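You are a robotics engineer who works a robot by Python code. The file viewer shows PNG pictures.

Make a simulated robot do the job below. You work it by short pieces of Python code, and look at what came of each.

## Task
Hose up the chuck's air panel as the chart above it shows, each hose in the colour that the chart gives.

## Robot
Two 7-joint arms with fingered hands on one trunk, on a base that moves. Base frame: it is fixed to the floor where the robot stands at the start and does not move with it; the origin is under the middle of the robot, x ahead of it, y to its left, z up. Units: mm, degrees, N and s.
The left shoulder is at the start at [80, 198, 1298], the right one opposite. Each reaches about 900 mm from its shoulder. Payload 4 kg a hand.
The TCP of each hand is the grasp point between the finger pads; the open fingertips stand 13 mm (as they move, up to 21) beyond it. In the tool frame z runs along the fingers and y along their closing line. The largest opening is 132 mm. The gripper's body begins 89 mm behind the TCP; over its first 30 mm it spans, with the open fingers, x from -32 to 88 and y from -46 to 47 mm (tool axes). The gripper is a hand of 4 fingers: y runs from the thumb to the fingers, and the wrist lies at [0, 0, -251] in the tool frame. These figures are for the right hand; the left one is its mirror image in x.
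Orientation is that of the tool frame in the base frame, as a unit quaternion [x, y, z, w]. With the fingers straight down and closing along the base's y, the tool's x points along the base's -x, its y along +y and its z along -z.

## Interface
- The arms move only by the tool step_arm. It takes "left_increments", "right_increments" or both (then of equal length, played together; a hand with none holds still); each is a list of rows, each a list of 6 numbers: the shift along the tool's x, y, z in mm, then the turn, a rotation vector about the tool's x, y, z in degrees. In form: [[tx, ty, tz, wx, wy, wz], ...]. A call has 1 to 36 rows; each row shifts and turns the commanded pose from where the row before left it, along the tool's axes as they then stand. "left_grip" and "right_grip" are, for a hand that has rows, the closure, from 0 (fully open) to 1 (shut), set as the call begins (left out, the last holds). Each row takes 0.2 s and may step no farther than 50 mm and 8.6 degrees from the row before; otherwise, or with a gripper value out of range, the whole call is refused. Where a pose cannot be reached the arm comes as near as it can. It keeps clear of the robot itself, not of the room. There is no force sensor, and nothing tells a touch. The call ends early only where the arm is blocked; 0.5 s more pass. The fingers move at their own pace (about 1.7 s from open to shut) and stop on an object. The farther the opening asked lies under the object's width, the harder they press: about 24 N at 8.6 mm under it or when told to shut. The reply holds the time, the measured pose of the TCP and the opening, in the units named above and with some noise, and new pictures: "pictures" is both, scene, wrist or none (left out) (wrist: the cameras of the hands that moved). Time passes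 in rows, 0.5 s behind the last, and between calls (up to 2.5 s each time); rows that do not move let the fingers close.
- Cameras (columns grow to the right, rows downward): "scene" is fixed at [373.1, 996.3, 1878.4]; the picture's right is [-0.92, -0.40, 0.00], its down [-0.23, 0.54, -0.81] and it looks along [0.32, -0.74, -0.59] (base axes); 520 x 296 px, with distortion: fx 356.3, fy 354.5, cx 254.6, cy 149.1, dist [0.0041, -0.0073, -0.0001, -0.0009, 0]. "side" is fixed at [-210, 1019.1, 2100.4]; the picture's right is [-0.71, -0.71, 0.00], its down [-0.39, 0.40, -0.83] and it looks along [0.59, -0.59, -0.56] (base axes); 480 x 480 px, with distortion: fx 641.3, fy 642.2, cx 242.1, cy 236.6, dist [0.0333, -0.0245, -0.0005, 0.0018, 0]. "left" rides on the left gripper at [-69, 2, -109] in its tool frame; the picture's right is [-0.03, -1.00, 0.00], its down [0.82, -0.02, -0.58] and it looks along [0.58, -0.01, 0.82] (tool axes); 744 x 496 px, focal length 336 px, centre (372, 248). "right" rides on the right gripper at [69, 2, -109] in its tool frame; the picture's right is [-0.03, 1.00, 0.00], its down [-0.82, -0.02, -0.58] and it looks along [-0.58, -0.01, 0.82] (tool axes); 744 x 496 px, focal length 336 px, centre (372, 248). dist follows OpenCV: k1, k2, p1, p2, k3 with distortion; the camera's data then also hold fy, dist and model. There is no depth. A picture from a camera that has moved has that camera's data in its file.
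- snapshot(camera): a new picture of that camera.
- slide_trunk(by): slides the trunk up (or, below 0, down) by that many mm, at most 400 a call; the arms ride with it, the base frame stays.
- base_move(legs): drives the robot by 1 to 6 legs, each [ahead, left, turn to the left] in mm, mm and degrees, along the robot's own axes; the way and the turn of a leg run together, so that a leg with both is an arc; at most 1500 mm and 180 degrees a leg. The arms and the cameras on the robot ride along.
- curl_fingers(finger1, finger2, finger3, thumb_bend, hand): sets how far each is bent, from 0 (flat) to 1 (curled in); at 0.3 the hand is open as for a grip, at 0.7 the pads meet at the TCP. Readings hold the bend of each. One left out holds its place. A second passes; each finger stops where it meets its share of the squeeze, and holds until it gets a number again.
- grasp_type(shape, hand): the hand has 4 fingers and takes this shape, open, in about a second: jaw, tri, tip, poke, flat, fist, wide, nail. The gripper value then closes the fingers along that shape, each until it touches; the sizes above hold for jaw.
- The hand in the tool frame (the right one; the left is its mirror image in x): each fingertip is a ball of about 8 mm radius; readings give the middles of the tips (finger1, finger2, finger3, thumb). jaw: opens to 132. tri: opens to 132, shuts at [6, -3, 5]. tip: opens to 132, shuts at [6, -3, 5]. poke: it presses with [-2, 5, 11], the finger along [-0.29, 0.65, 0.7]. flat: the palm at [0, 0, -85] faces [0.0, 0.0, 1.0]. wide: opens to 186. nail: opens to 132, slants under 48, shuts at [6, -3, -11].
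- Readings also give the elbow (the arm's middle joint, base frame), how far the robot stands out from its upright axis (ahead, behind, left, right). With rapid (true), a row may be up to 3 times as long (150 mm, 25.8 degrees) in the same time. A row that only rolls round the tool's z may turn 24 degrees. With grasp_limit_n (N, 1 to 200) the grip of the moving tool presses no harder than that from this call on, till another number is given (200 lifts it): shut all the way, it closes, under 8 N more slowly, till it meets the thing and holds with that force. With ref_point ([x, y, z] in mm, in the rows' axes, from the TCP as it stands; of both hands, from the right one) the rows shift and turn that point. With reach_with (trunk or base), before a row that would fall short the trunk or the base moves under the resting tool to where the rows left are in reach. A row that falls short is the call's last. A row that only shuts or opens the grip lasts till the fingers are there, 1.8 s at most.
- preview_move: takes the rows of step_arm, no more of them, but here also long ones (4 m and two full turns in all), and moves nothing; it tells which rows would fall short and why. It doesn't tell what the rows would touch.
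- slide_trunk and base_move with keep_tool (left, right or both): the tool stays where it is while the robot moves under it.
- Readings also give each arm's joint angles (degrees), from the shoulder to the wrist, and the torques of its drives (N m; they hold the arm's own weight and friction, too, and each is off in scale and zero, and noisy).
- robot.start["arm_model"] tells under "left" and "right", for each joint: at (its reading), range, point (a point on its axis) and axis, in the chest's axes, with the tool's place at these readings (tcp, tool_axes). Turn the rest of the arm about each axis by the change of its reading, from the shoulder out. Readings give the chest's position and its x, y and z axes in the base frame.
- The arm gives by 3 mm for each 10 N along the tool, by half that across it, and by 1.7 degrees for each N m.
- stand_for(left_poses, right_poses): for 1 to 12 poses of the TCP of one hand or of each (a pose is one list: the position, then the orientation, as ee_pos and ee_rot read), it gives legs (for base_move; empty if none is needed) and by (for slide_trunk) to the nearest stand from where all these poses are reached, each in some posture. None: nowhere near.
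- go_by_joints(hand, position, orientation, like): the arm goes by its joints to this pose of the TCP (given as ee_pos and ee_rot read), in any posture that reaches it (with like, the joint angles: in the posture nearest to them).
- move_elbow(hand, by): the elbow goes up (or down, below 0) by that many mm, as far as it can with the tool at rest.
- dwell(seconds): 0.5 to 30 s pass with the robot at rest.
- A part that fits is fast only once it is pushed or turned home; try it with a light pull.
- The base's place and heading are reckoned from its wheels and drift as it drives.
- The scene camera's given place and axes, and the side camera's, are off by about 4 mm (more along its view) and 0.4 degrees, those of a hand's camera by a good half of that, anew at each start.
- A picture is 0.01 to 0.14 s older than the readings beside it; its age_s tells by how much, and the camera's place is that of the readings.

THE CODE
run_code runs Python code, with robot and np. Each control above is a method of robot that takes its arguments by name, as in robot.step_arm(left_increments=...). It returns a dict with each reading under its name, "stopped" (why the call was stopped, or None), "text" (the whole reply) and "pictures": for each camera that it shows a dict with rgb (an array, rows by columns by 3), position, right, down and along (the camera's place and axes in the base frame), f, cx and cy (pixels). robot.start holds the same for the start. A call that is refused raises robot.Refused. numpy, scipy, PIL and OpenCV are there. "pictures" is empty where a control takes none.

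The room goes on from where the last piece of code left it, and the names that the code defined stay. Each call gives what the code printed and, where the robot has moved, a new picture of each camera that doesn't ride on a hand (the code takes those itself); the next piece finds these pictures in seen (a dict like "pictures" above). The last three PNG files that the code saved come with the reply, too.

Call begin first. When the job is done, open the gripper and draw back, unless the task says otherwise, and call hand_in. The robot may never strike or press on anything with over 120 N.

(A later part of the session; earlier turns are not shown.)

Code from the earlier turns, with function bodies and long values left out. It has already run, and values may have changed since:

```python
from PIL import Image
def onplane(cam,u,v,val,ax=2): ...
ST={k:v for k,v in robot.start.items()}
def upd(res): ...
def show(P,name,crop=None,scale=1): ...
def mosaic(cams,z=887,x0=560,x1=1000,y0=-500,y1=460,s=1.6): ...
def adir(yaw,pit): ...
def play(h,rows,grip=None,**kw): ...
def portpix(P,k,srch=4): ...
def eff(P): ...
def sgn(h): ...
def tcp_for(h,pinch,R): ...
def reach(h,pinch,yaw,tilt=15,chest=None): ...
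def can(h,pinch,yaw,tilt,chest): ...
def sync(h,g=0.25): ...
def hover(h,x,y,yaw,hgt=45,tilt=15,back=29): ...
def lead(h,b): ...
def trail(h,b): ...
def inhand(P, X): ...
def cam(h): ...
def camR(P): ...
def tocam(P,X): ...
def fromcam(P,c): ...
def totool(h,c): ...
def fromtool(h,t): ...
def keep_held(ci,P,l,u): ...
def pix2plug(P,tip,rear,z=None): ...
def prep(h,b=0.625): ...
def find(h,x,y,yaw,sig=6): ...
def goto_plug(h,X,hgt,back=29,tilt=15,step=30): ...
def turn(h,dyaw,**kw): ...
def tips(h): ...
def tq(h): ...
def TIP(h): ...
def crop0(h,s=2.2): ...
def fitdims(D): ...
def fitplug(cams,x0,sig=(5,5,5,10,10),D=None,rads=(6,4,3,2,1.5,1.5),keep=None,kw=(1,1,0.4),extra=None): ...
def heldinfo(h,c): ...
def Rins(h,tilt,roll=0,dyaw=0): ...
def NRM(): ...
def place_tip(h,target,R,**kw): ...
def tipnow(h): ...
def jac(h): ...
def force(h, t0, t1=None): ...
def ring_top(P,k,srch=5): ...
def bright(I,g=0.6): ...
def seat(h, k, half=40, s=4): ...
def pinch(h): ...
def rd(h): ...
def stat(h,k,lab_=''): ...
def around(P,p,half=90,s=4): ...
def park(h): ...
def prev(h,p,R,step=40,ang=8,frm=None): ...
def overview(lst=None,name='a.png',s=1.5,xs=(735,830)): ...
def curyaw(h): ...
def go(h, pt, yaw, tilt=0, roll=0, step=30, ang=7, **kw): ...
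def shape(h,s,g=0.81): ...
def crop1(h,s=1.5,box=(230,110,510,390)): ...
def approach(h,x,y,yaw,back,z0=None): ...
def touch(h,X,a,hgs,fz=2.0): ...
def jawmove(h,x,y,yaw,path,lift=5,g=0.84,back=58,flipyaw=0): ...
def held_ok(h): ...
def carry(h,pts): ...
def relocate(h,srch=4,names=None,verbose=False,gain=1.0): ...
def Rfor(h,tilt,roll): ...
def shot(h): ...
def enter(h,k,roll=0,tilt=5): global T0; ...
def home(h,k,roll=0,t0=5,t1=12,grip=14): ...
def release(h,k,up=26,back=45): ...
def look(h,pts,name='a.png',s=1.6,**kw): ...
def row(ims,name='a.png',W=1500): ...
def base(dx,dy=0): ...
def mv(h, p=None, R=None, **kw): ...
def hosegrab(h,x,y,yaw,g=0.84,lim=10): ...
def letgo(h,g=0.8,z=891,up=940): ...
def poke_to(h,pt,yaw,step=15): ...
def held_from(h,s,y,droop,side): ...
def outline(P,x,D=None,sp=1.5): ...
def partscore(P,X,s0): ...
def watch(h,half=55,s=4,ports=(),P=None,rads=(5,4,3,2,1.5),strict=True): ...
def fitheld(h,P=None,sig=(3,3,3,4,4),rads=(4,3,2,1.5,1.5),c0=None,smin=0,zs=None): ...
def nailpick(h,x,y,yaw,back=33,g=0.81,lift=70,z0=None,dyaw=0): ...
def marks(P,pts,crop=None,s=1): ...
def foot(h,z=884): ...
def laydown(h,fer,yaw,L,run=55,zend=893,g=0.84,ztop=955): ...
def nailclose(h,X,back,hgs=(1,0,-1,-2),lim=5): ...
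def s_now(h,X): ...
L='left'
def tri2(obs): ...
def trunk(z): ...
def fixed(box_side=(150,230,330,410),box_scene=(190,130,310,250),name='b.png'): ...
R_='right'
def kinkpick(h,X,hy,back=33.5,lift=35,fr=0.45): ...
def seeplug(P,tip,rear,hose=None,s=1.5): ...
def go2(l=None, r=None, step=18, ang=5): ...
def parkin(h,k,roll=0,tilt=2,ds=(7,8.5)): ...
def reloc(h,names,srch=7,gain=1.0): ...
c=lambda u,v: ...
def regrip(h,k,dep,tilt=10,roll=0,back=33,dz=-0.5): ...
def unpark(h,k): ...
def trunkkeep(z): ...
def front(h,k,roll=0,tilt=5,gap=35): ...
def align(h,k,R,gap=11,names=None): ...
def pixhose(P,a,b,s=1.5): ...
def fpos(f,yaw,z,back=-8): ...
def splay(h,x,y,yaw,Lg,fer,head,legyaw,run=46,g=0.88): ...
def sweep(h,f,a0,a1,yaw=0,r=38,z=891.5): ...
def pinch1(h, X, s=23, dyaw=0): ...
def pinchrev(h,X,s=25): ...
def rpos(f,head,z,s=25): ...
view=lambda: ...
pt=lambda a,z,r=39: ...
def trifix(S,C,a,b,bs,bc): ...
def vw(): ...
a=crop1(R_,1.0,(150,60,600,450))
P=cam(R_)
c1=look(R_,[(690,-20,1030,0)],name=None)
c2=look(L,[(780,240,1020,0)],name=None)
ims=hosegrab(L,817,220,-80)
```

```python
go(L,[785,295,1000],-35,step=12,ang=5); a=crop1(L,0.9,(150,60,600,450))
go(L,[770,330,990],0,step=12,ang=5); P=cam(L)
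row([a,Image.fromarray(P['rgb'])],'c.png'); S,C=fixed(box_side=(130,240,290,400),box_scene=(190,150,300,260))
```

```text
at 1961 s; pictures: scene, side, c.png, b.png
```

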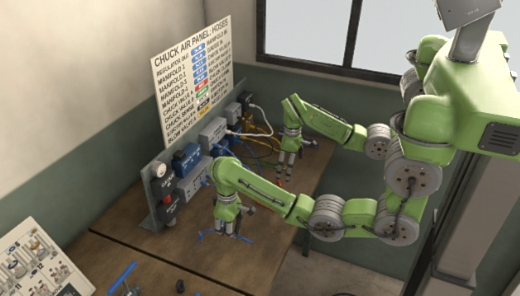

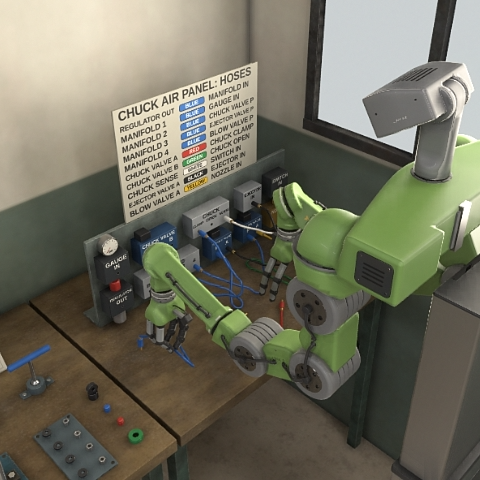

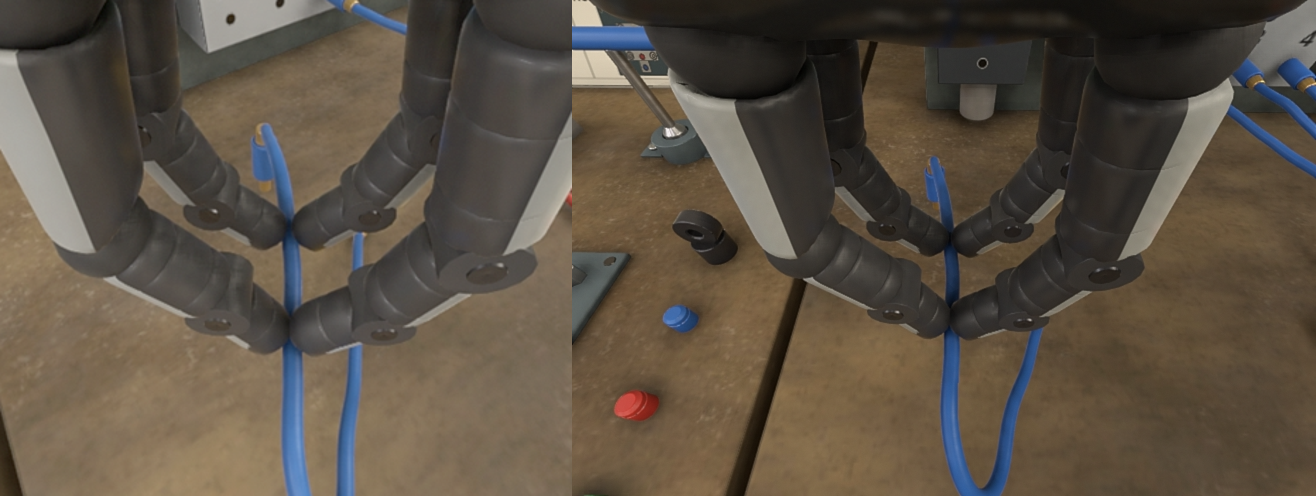

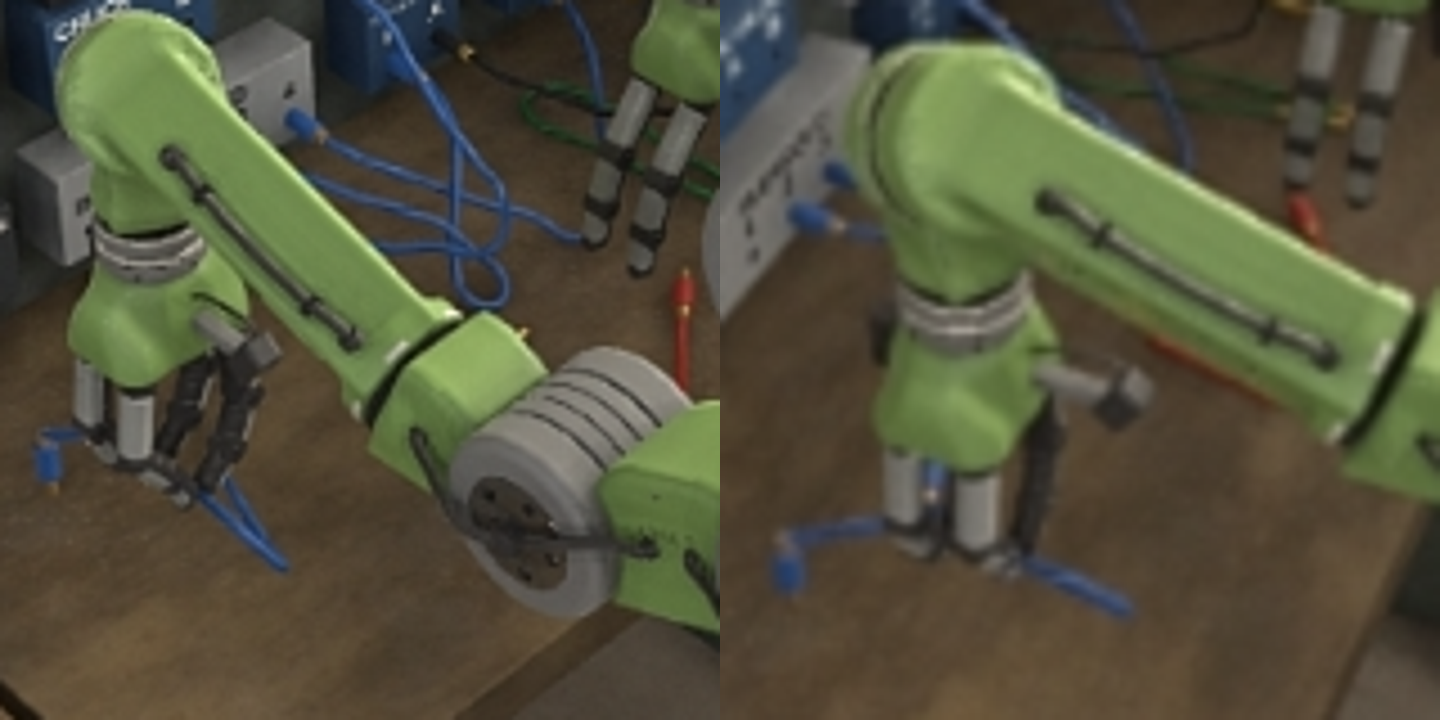

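```python
def sp(u,v,box=(130,240,290,400)): k=720/(box[2]-box[0]); return (S,box[0]+u/k-0.5,box[1]+v/k-0.5)
def cp(u,v,box=(190,150,300,260)): k=720/(box[2]-box[0]); return (C,box[0]+(u-720)/k-0.5,box[1]+v/k-0.5)
print('ferrule',tri2([sp(45,435),cp(785,545),(P,360,163)]),'tip',tri2([sp(55,490),cp(790,605),(P,366,203)]))
print('plug2?',onplane(*cp(935,490),887), 'apex',tri2([sp(285,570),cp(1130,612),(P,408,494)]))
go(L,[775,372,985],0,step=10); P=cam(L); show(P,'c.png'); S,C=fixed(box_side=(130,240,290,400),box_scene=(190,150,300,260))
```

```text
ferrule [852.18 338.06 958.66] tip [855.77 335.59 912.03]
plug2? [836.45 223.07 887.  ] apex [676.67 310.99 957.88]
at 1963 s; pictures: scene, side, c.png, b.png
```

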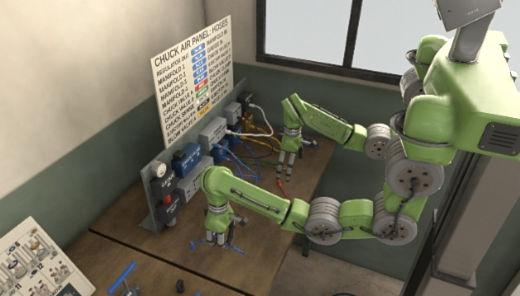

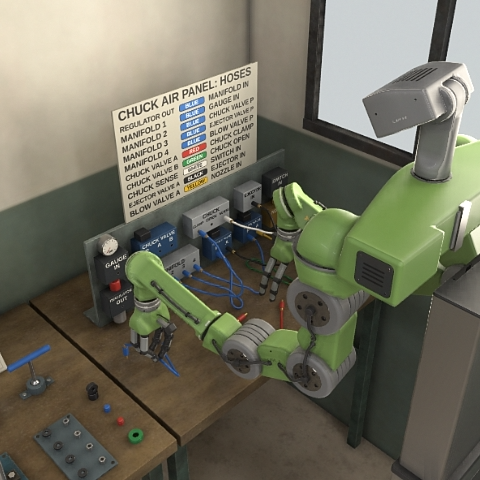

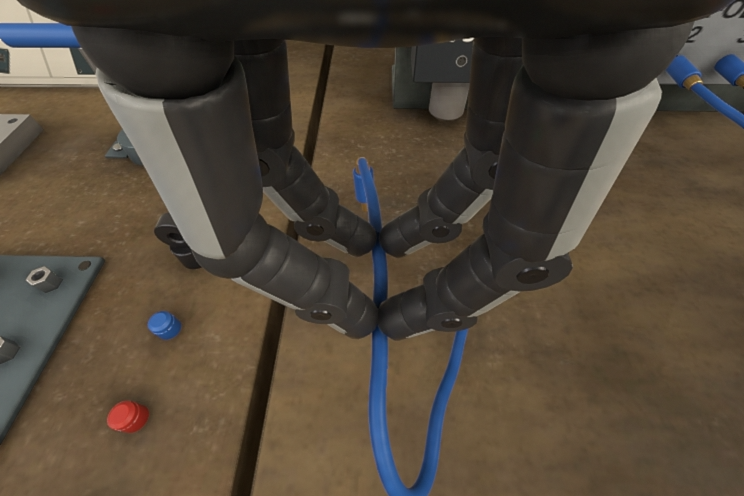

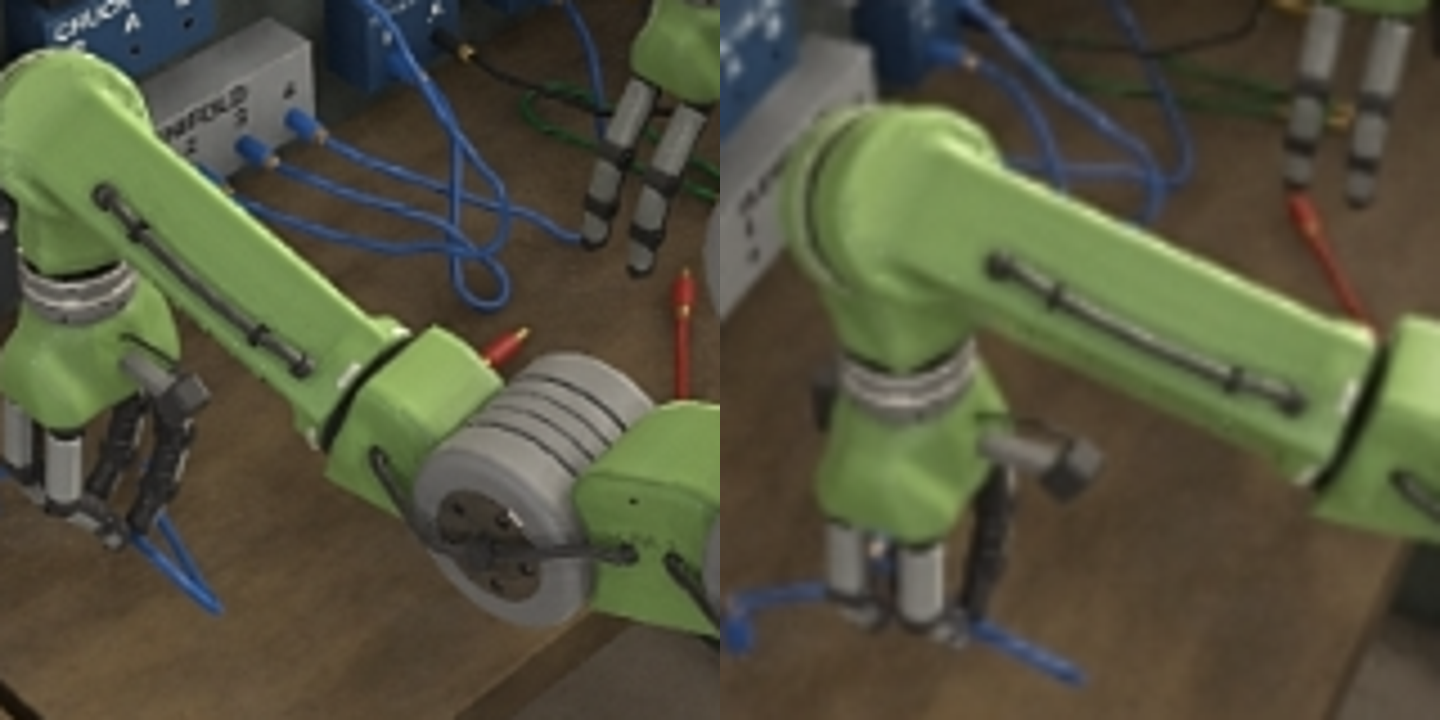

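```python
ims=[]
for w in ([775,372,957],[765,358,945],[755,343,925],[748,335,903],[748,335,890]):
    go(L,w,0,step=6); ims.append(crop1(L,0.75,(200,60,600,450)))
row(ims,'c.png'); show(cam(L),'a.png')
```

```text
at 1970 s; pictures: scene, side, c.png, a.png
```

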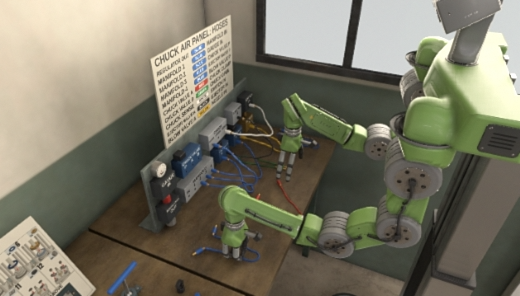

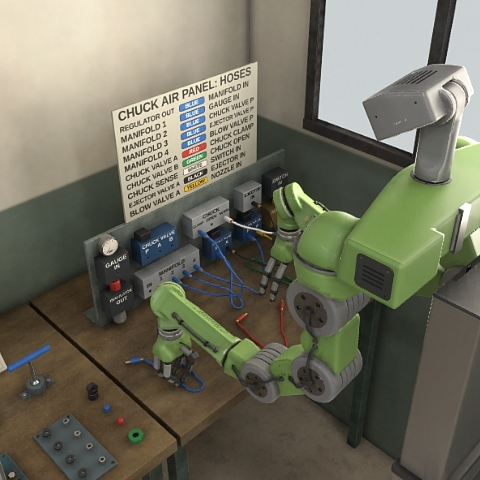

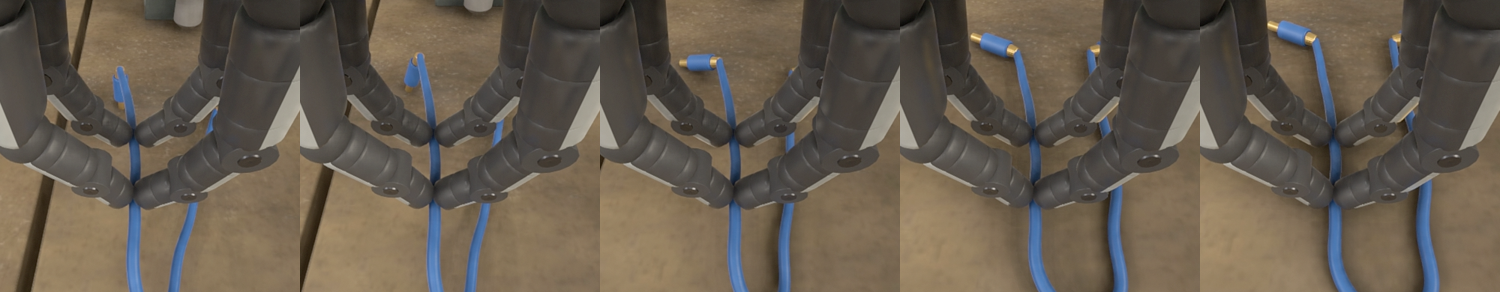

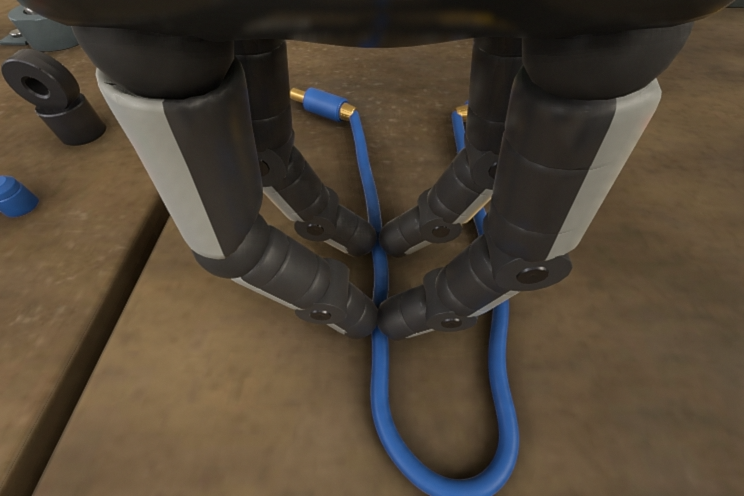

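```python
play(L,[[0]*6],grip=0.86); go(L,[748,335,950],0,step=15)
c=look(L,[(790,320,1000,0)],name='a.png',s=2.4,x0=640,x1=950,y0=150,y1=440); show(c[0],'c.png',scale=1.5); PB=c[0]
```

```text
at 1974 s; pictures: scene, side, a.png, c.png
```

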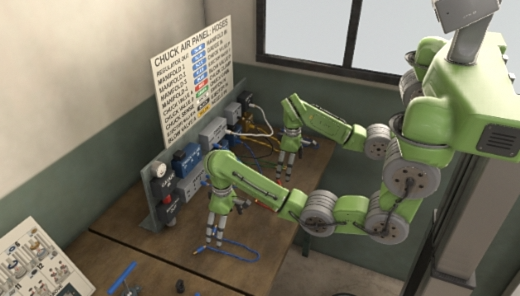

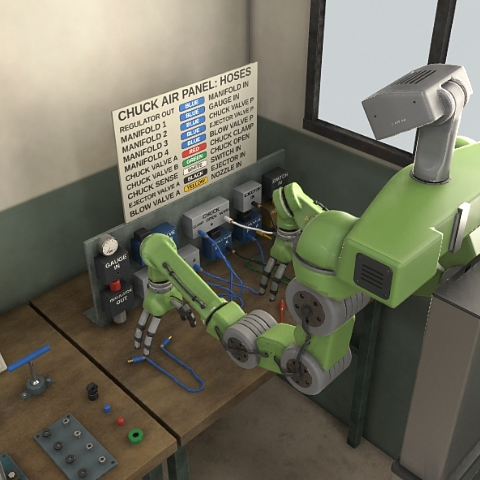

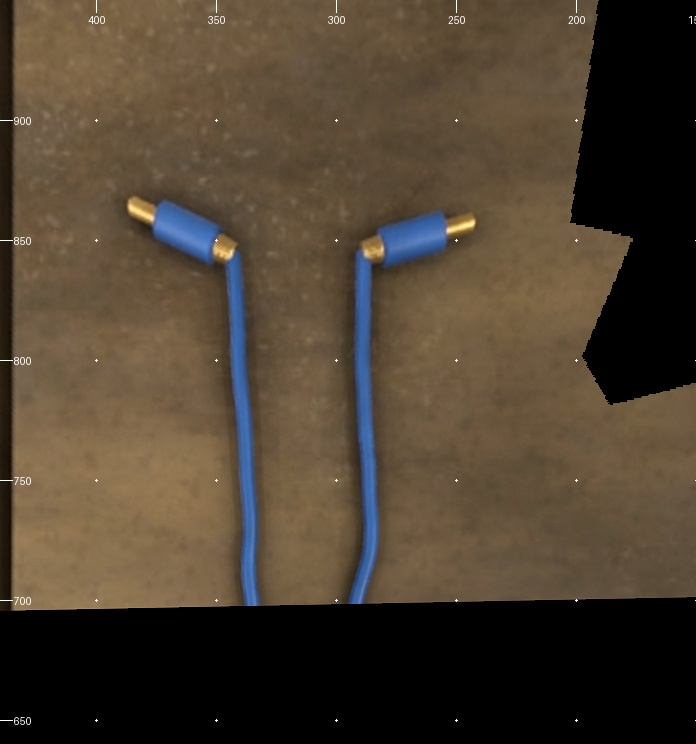

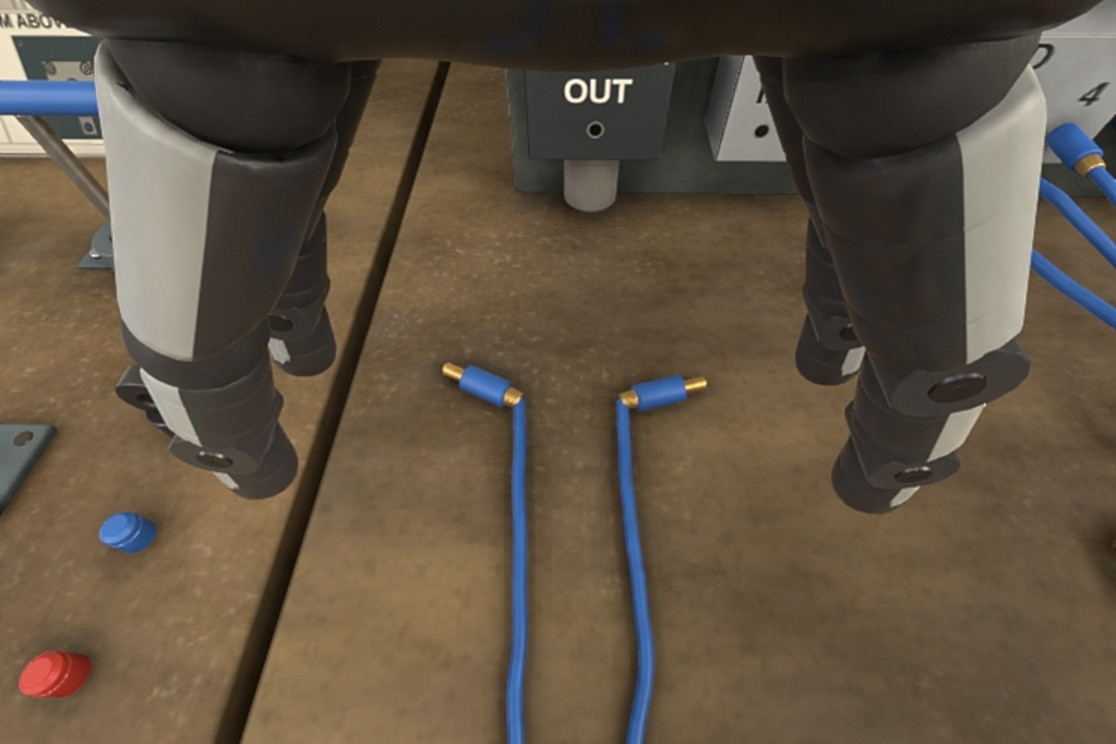

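```python
X1,h1=seeplug(PB,(443,368),(520,398),(517,520)); X2,h2=seeplug(PB,(706,382),(622,400),(630,520))
f1=X1[:3]-47.5*adir(X1[3],0); f2=X2[:3]-47.5*adir(X2[3],0); print(f1,f2)
upd(robot.grasp_type(shape='poke',hand=L))
ims=sweep(L,f2,-100,-38,yaw=0)
ims+=sweep(L,f1,92,68,yaw=0)
row(ims,'b.png')
go(L,[800,330,980],0)
c=look(L,[(790,320,1000,0)],name=None); show(c[0],'c.png',scale=1.5); PB=c[0]
```

```text
plug [864.84 385.37 887.    64.05   0.02] q 0.87 hose 2.4345507180151857
plug [857.73 243.55 887.   -73.83   0.01] q 0.77 hose 1.0542755485988184
[844.06 342.65 887.  ] [844.51 289.17 887.  ]
at 1992 s; pictures: scene, side, b.png, c.png
```

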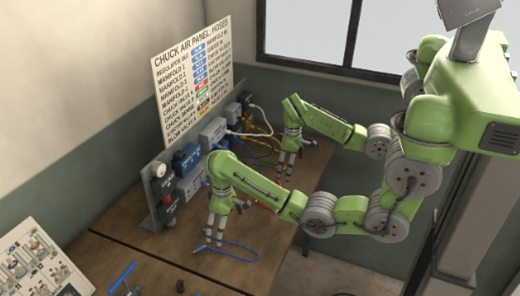

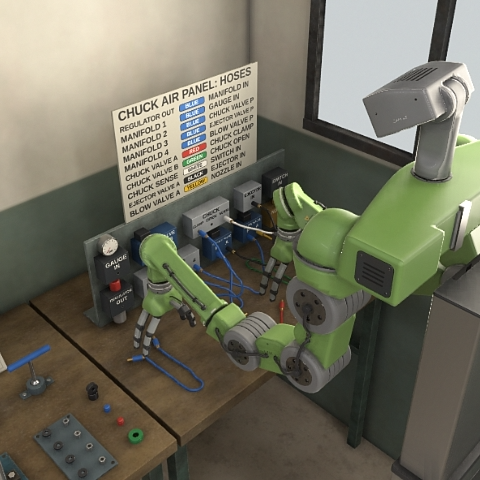

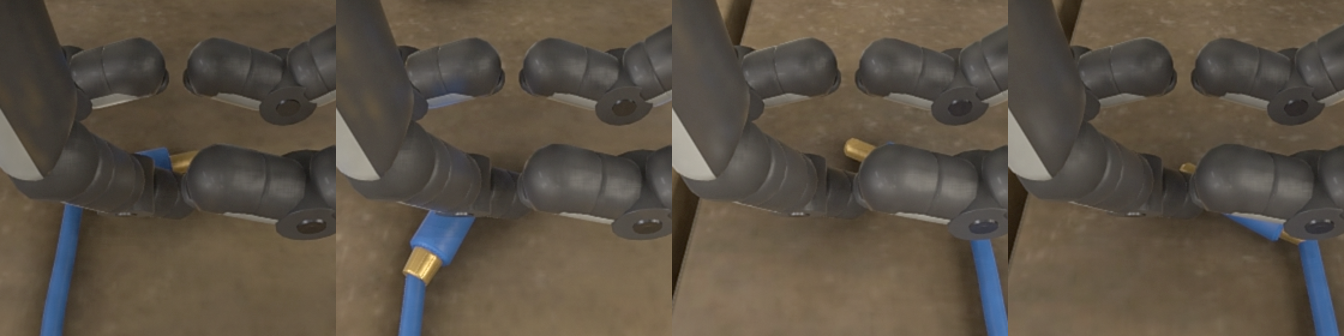

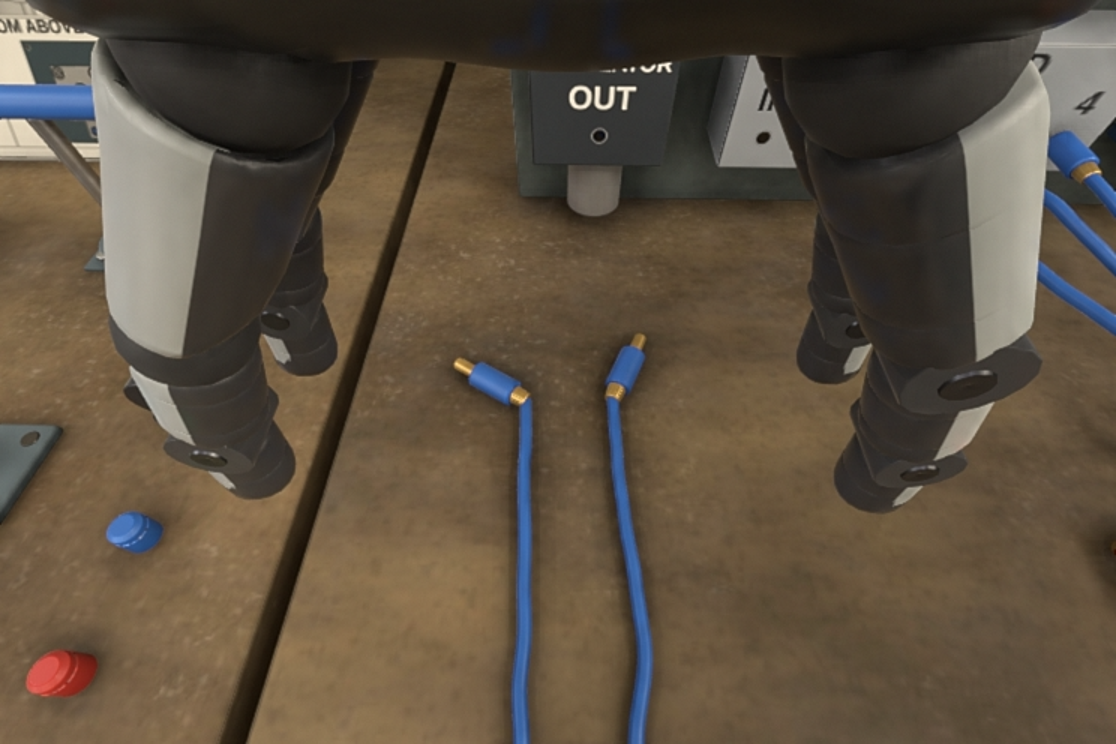

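```python
X1,h1=seeplug(PB,(455,362),(527,398),(524,520)); X2,h2=seeplug(PB,(641,335),(613,398),(626,520))
go2(l=(770,330,1100,0),r=(725,20,1105,0),step=25)
shape(L,'nail',0.72); shape(R_,'nail',0.81)
base(50,105)
print(pinch(L),pinch(R_))
go2(l=(800,440,1100,10,0,-15),r=(800,220,1060,-5),step=25)
trunkkeep(1365)
go(R_,[850,285,960],-10); P=cam(R_); show(P,'c.png',scale=1.5)
```

```text
plug [869.06 380.3  887.    58.62   0.01] q 0.88 hose 2.025223888732296
plug [889.49 276.22 887.   -23.07  -0.  ] q 0.86 hose 3.8769681419908997
base [265.0, 211.9, 0.6] chest [274.4, 216.8, 1419.1]
[ 820.48  441.06 1115.9 ] [ 776.03  129.66 1120.82]
left [-0.5 -0.4  0.4]
right [-0.6 -1.6  1.9]
chest [270.0, 214.4, 1410.6] None
at 2009 s; pictures: scene, side, c.png
```

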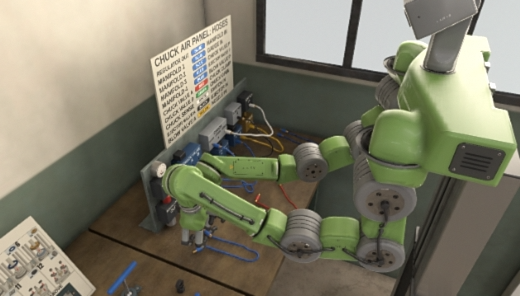

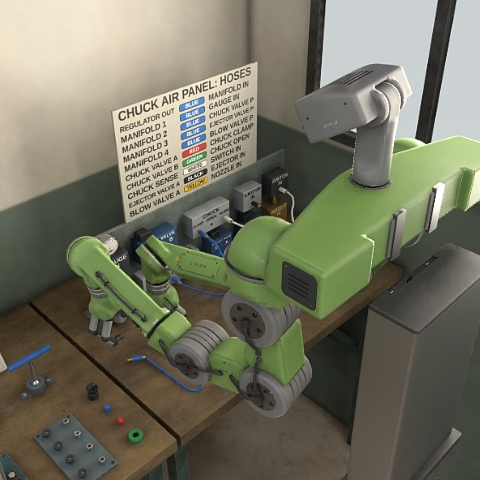

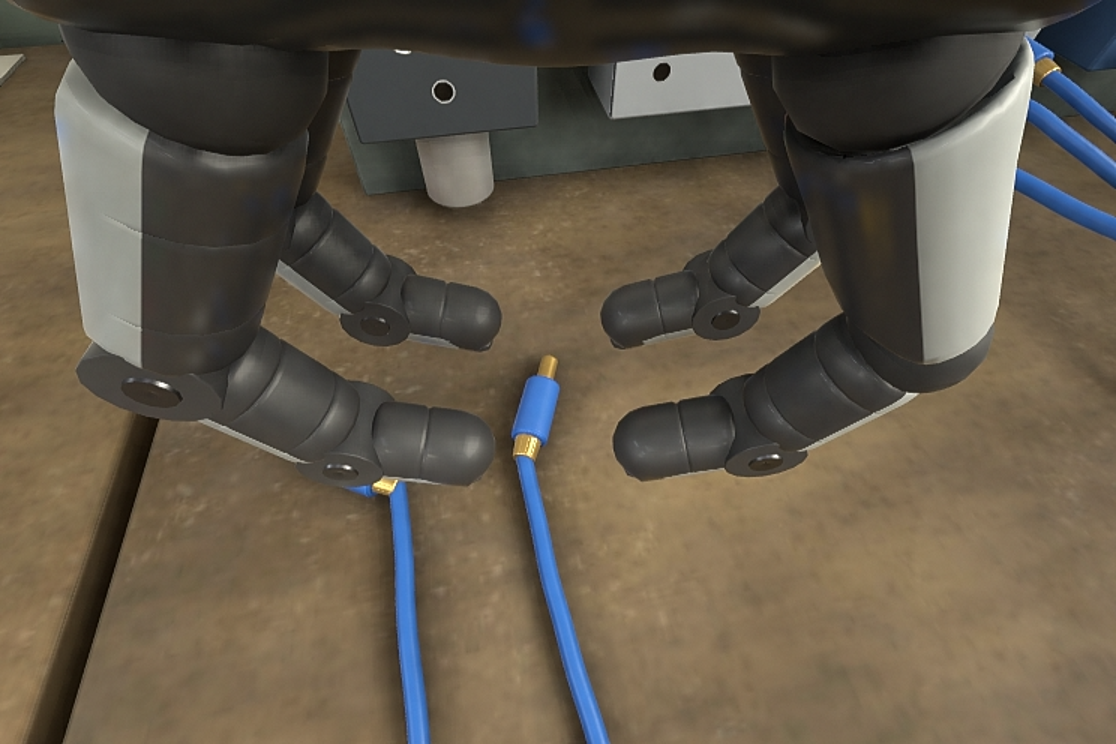

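```python
X2,h2=seeplug(P,(549,356),(524,458),(555,590))
ims=kinkpick(R_,X2,h2,back=34,lift=30); row(ims,'b.png'); P=cam(R_); show(P,'a.png',scale=1.5)
```

```text
plug [890.37 277.6  887.   -23.09  -0.01] q 0.87 hose 3.3702193542472214
right at [841.3 296.9 892. ] err [-0.56  2.46 -2.5 ] [-0.13 -0.22 -0.29] w 25.0 q [-29.  39.  12.  35. 147. 104.  96.]
plug [891.62 275.94 887.03 -22.95  -0.01] q 0.82 kink -26 yaw -9
down at -2 [np.float64(-1.6), np.float64(-2.0), np.float64(-2.4), np.float64(-4.8)]
held q 0.88 s 32.0 y 0.2 z -9.7 droop 0.0 side -7.6
held q 0.95 s 32.3 y 0.2 z -9.4 droop 0.4 side -7.7
[  8.7  13.6 -12.9  -9.6]
at 2017 s; pictures: scene, side, c.png, b.png, a.png
```

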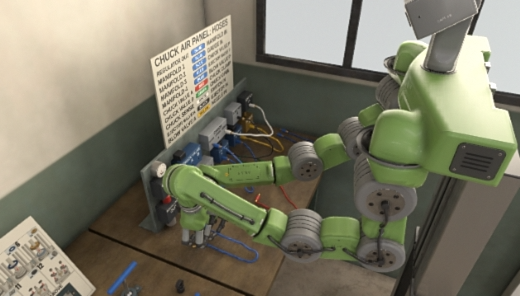

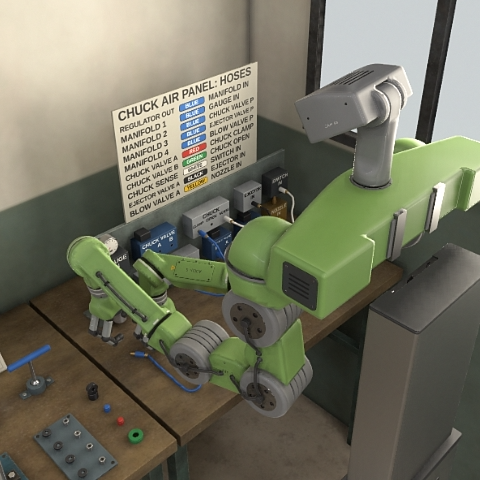

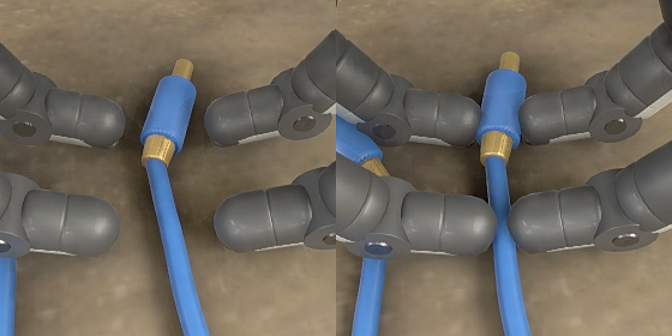

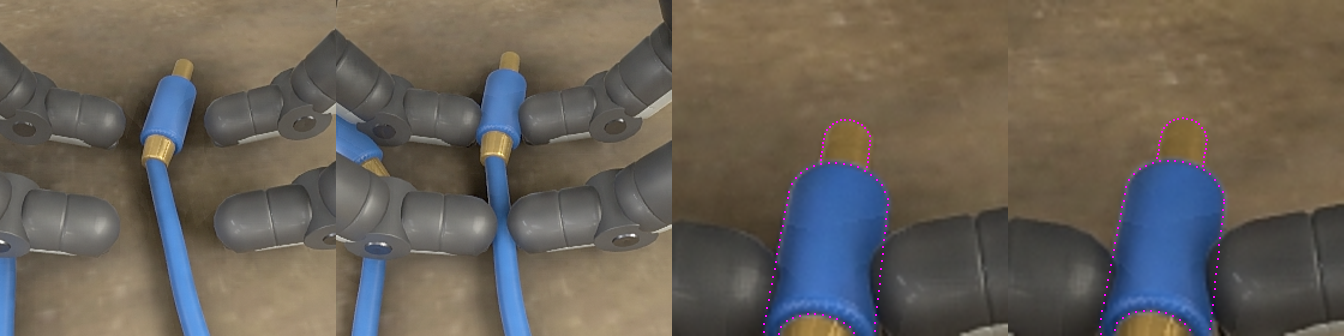

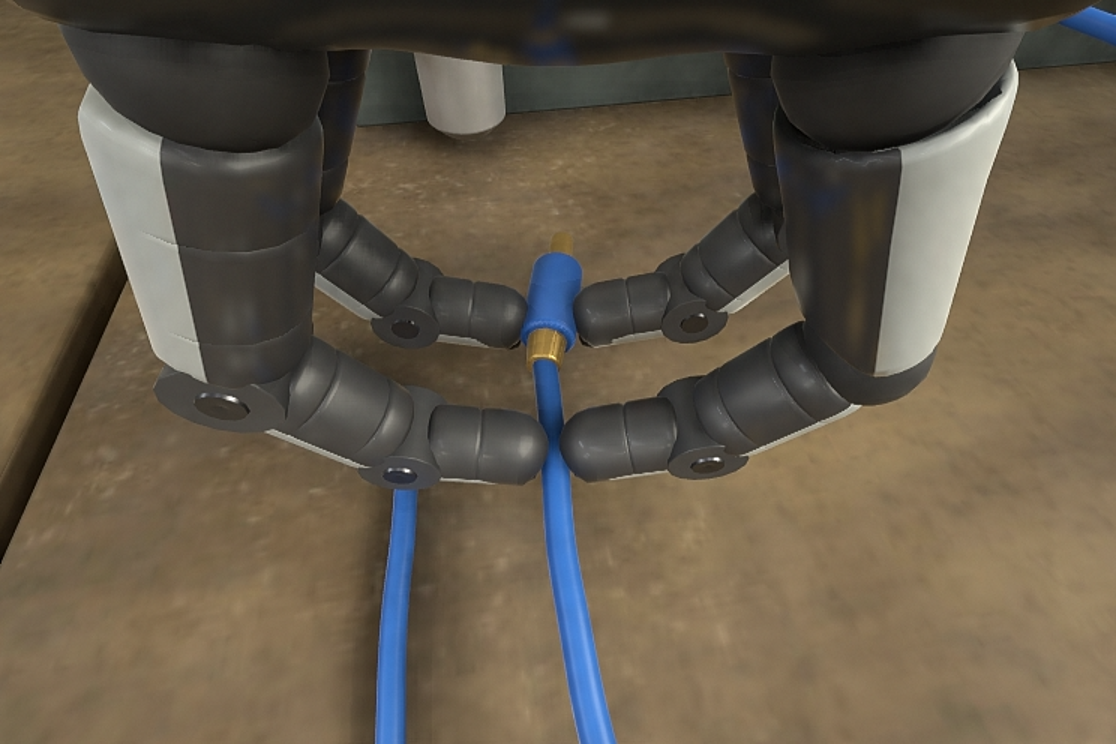

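```python
carry(R_,[(850,255,918,-15,0,12),(838,212,922,-20,0,26)])
go(L,[830,370,1000],20); P=cam(L); show(P,'c.png',scale=1.5); print(ST['chest position'])
```

```text
Traceback (most recent call last):
  File "code66", line 14, in carry
    for w in pts: go(h,w[:3],w[3],*w[4:],step=18,ang=6); held_ok(h)
                  ~~^^^^^^^^^^^^^^^^^^^^^^^^^^^^^^^^^^^
  File "code59", line 11, in go
    mv(h,tcp_for(h,c0+(pt-c0)*f,R),R,step=step,ang=ang,**kw)
    ~~^^^^^^^^^^^^^^^^^^^^^^^^^^^^^^^^^^^^^^^^^^^^^^^^^^^^^^
  File "code72", line 16, in mv
    return mv_old(h,p,R,**kw)
  File "code58", line 7, in mv
    if 'fall short' in r_['text']: raise RuntimeError('preview: '+r_['text'].split('\n')[0]+' | to '+str(p))
                                   ^^^^^^^^^^^^^^^^^^^^^^^^^^^^^^^^^^^^^^^^^^^^^^^^^^^^^^^^^^^^^^^^^^^^^^^^^
RuntimeError: preview: right hand would fall short: row 3 (row 3: joint 5 at its end (1 is at the shoulder); short by 9.0 mm and 3.0 degrees; another posture of the arm reaches the last pose; with reach_with the robot looks for a place from which the rows are in reach) | to [822.66 222.48 912.56]
at 2018 s; pictures: scene, side
```

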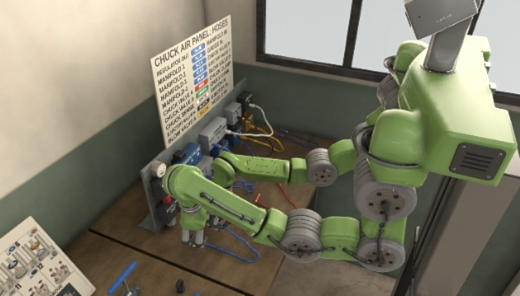

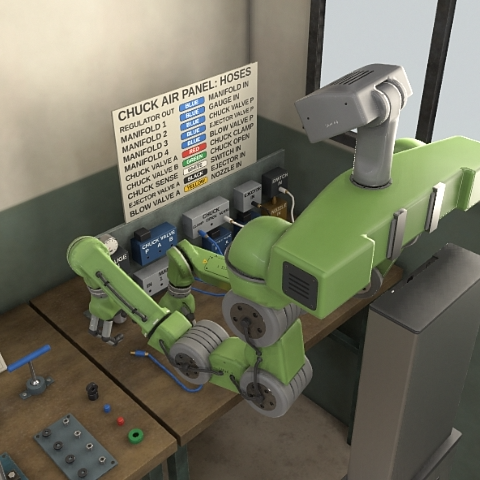

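```python
carry(R_,[(840,208,922,-20,0,16)])
go(L,[825,385,1010],20); trunkkeep(1350)
try: carry(R_,[(840,208,922,-20,0,24)])
except RuntimeError as e: print(e)
go(L,[835,360,975],22); P=cam(L); show(P,'c.png',scale=1.5); print(ST['chest position'])
```

```text
left at [ 805.1  376.6 1000.4] err [-2.99 -2.24  0.9 ] [-0.11 -0.02 -0.19] w 37.1 q [ -5.  -0.  57.  54. 124. 143.  58.]
left [ 1.4 -0.2  0.7]
right [ 0.6 -0.8 -1. ]
chest [271.2, 213.4, 1365.4] None
[270.8, 213.3, 1365.4]
at 2026 s; pictures: scene, side, c.png
```

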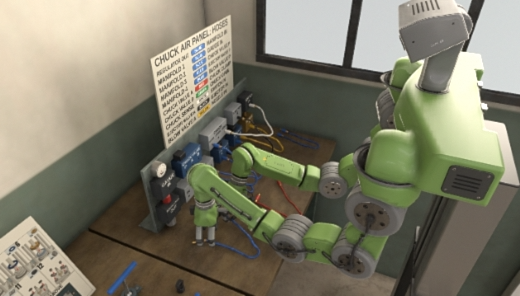

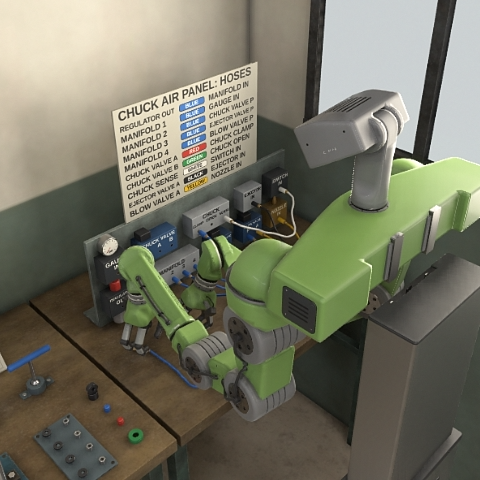

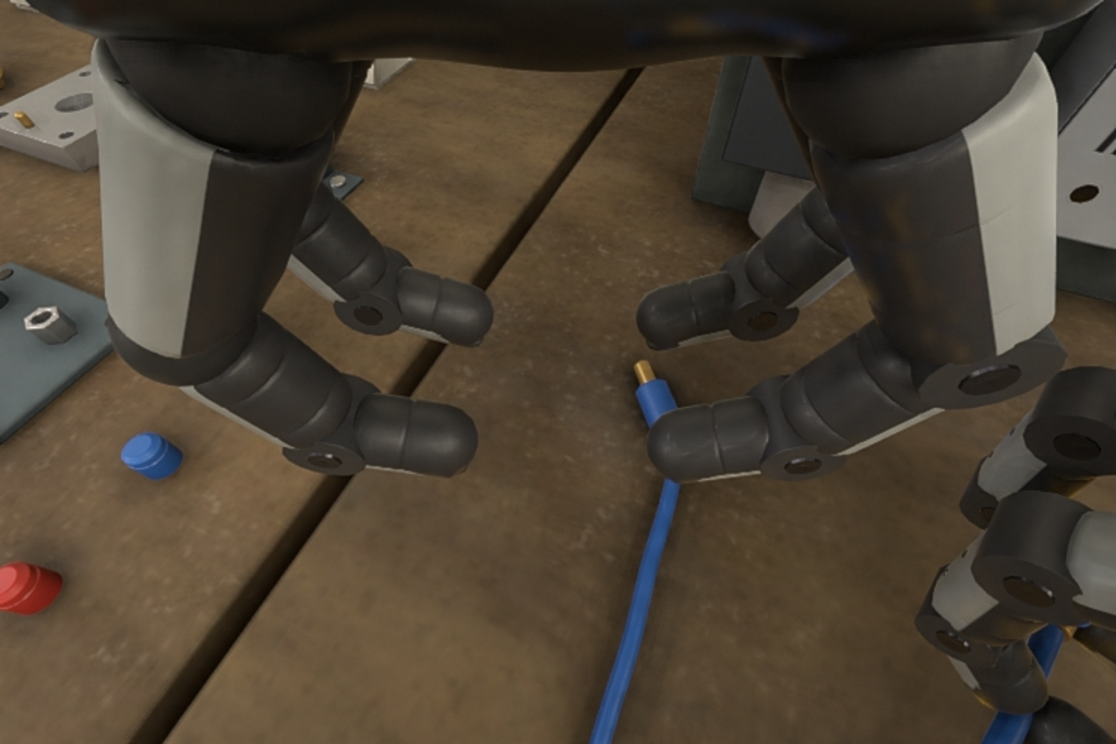

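```python
X1,h1=seeplug(P,(641,362),(680,452),(648,575)); print(X1[:3]-47.5*adir(X1[3],0))
go(L,[850,332,950],25); P=cam(L); show(P,'c.png',scale=1.5)
```

```text
plug [894.13 346.07 887.    36.61  -0.01] q 0.65 hose 3.116205765901845
[856.   317.75 887.  ]
at 2027 s; pictures: scene, side, c.png
```

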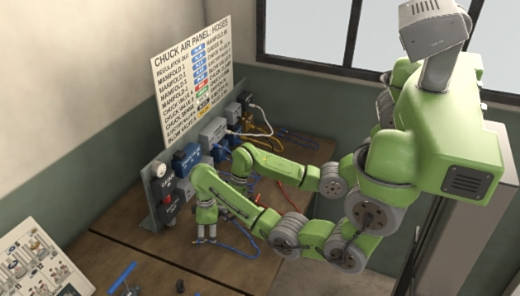

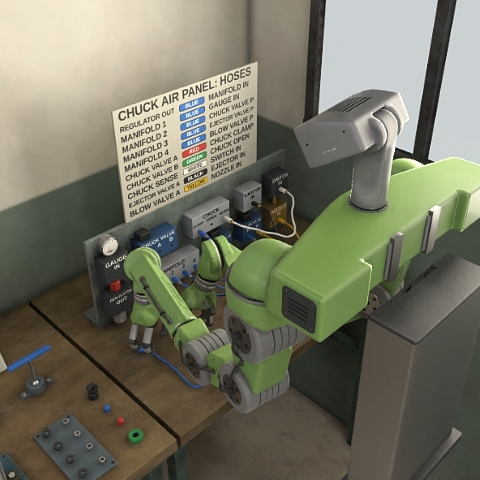

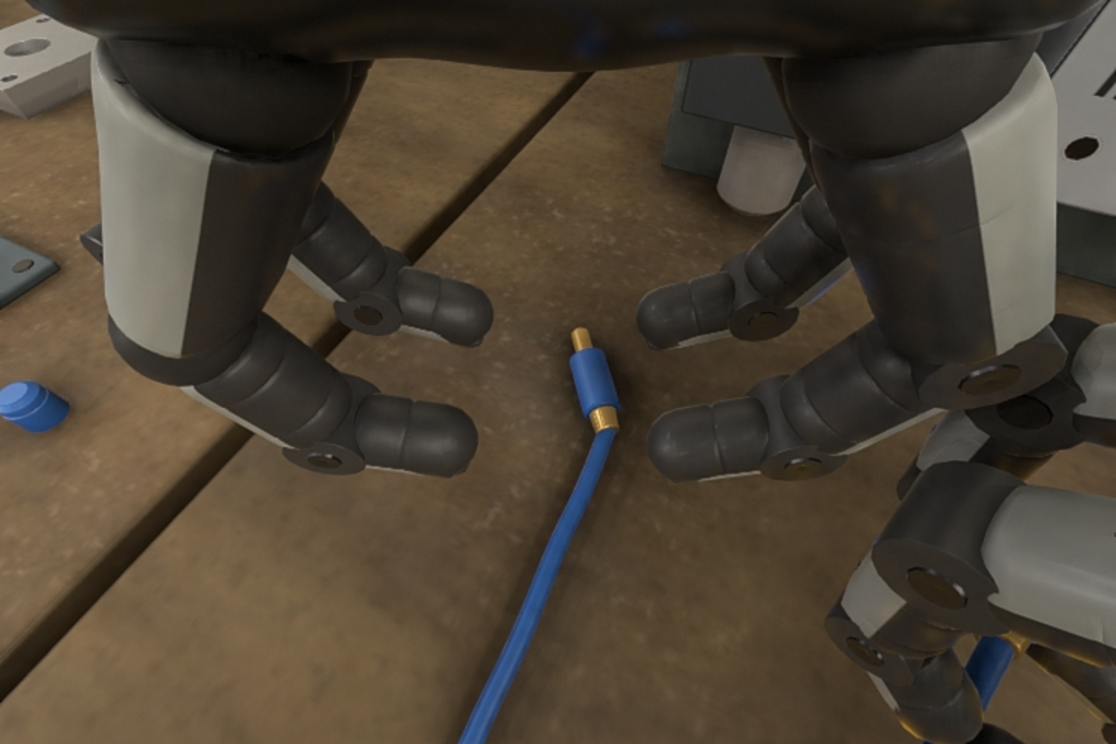

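```python
X1,h1=seeplug(P,(580,328),(607,432),(556,550))
play(L,[[0]*6],grip=0.78)
ims=kinkpick(L,X1,h1,back=34.5,lift=35,fr=0.5); row(ims,'b.png'); held_ok(R_)
```

```text
plug [894.88 346.74 887.01  37.2    0.02] q 0.86 hose 2.2374058306544806
plug [893.73 345.33 887.01  37.12   0.  ] q 0.85 kink 35 yaw 20
down at -2 [np.float64(-1.4), np.float64(-1.3), np.float64(-0.8), np.float64(-3.8)]
held q 0.88 s 34.6 y -1.3 z -10.6 droop 0.4 side -7.1
held q 0.88 s 34.8 y -1.1 z -10.3 droop 0.1 side -7.4
[  7.4  12.2 -13.3 -11.1]
at 2037 s; pictures: scene, side, c.png, b.png
```

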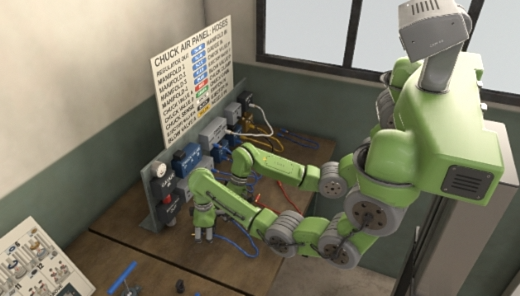

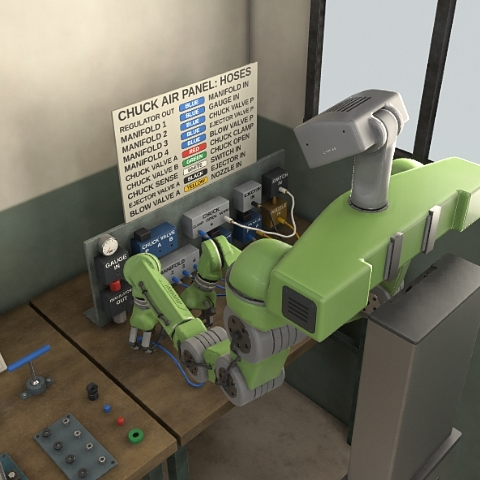

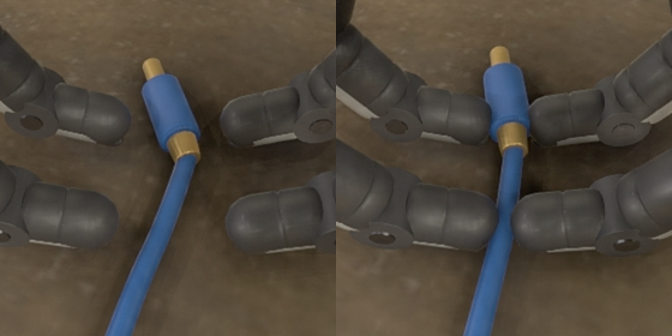

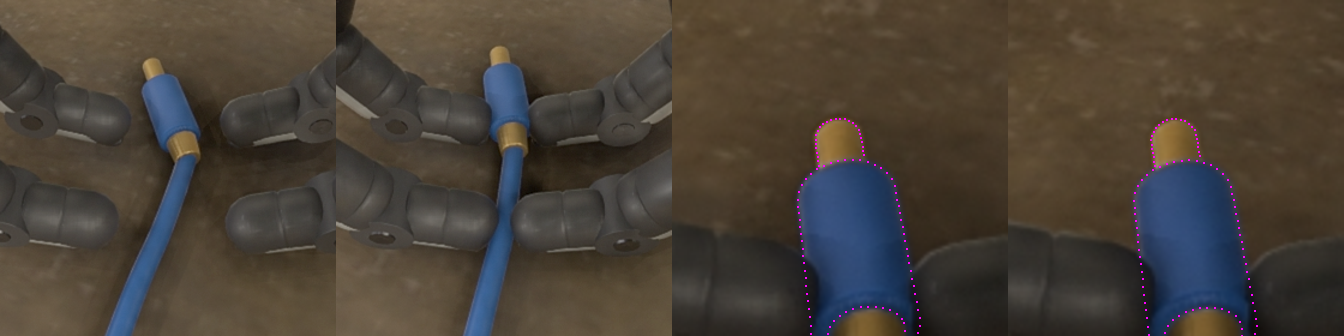

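```python
go2(l=(850,340,990,10,0,-8),r=(830,200,1020,-10,0,12)); held_ok(L); held_ok(R_)
go2(l=(835,330,1030,0,0,-10),r=(810,170,1115,0,0,8)); held_ok(L); held_ok(R_)
base(42,-70); held_ok(L); held_ok(R_); print(pinch(L),pinch(R_))
go2(l=(885,200,1000,-7,5,-18),r=(850,25,1120,0,0,10)); held_ok(L); held_ok(R_)
ims=[watch(L,56,3),watch(R_,56,3)]; row(ims,'c.png')
S,C=fixed(box_side=(110,200,310,400),box_scene=(180,110,310,240))
```

```text
base [315.8, 141.0, 0.4] chest [315.5, 141.6, 1392.4]
[ 878.45  258.97 1030.61] [ 853.04   99.34 1115.35]
held q 0.86 s 35.4 y -1.3 z -9.9 droop 0.6 side -5.2
held q 0.97 s 31.9 y -0.1 z -8.7 droop 14.2 side -1.9
at 2046 s; pictures: scene, side, c.png, b.png
```

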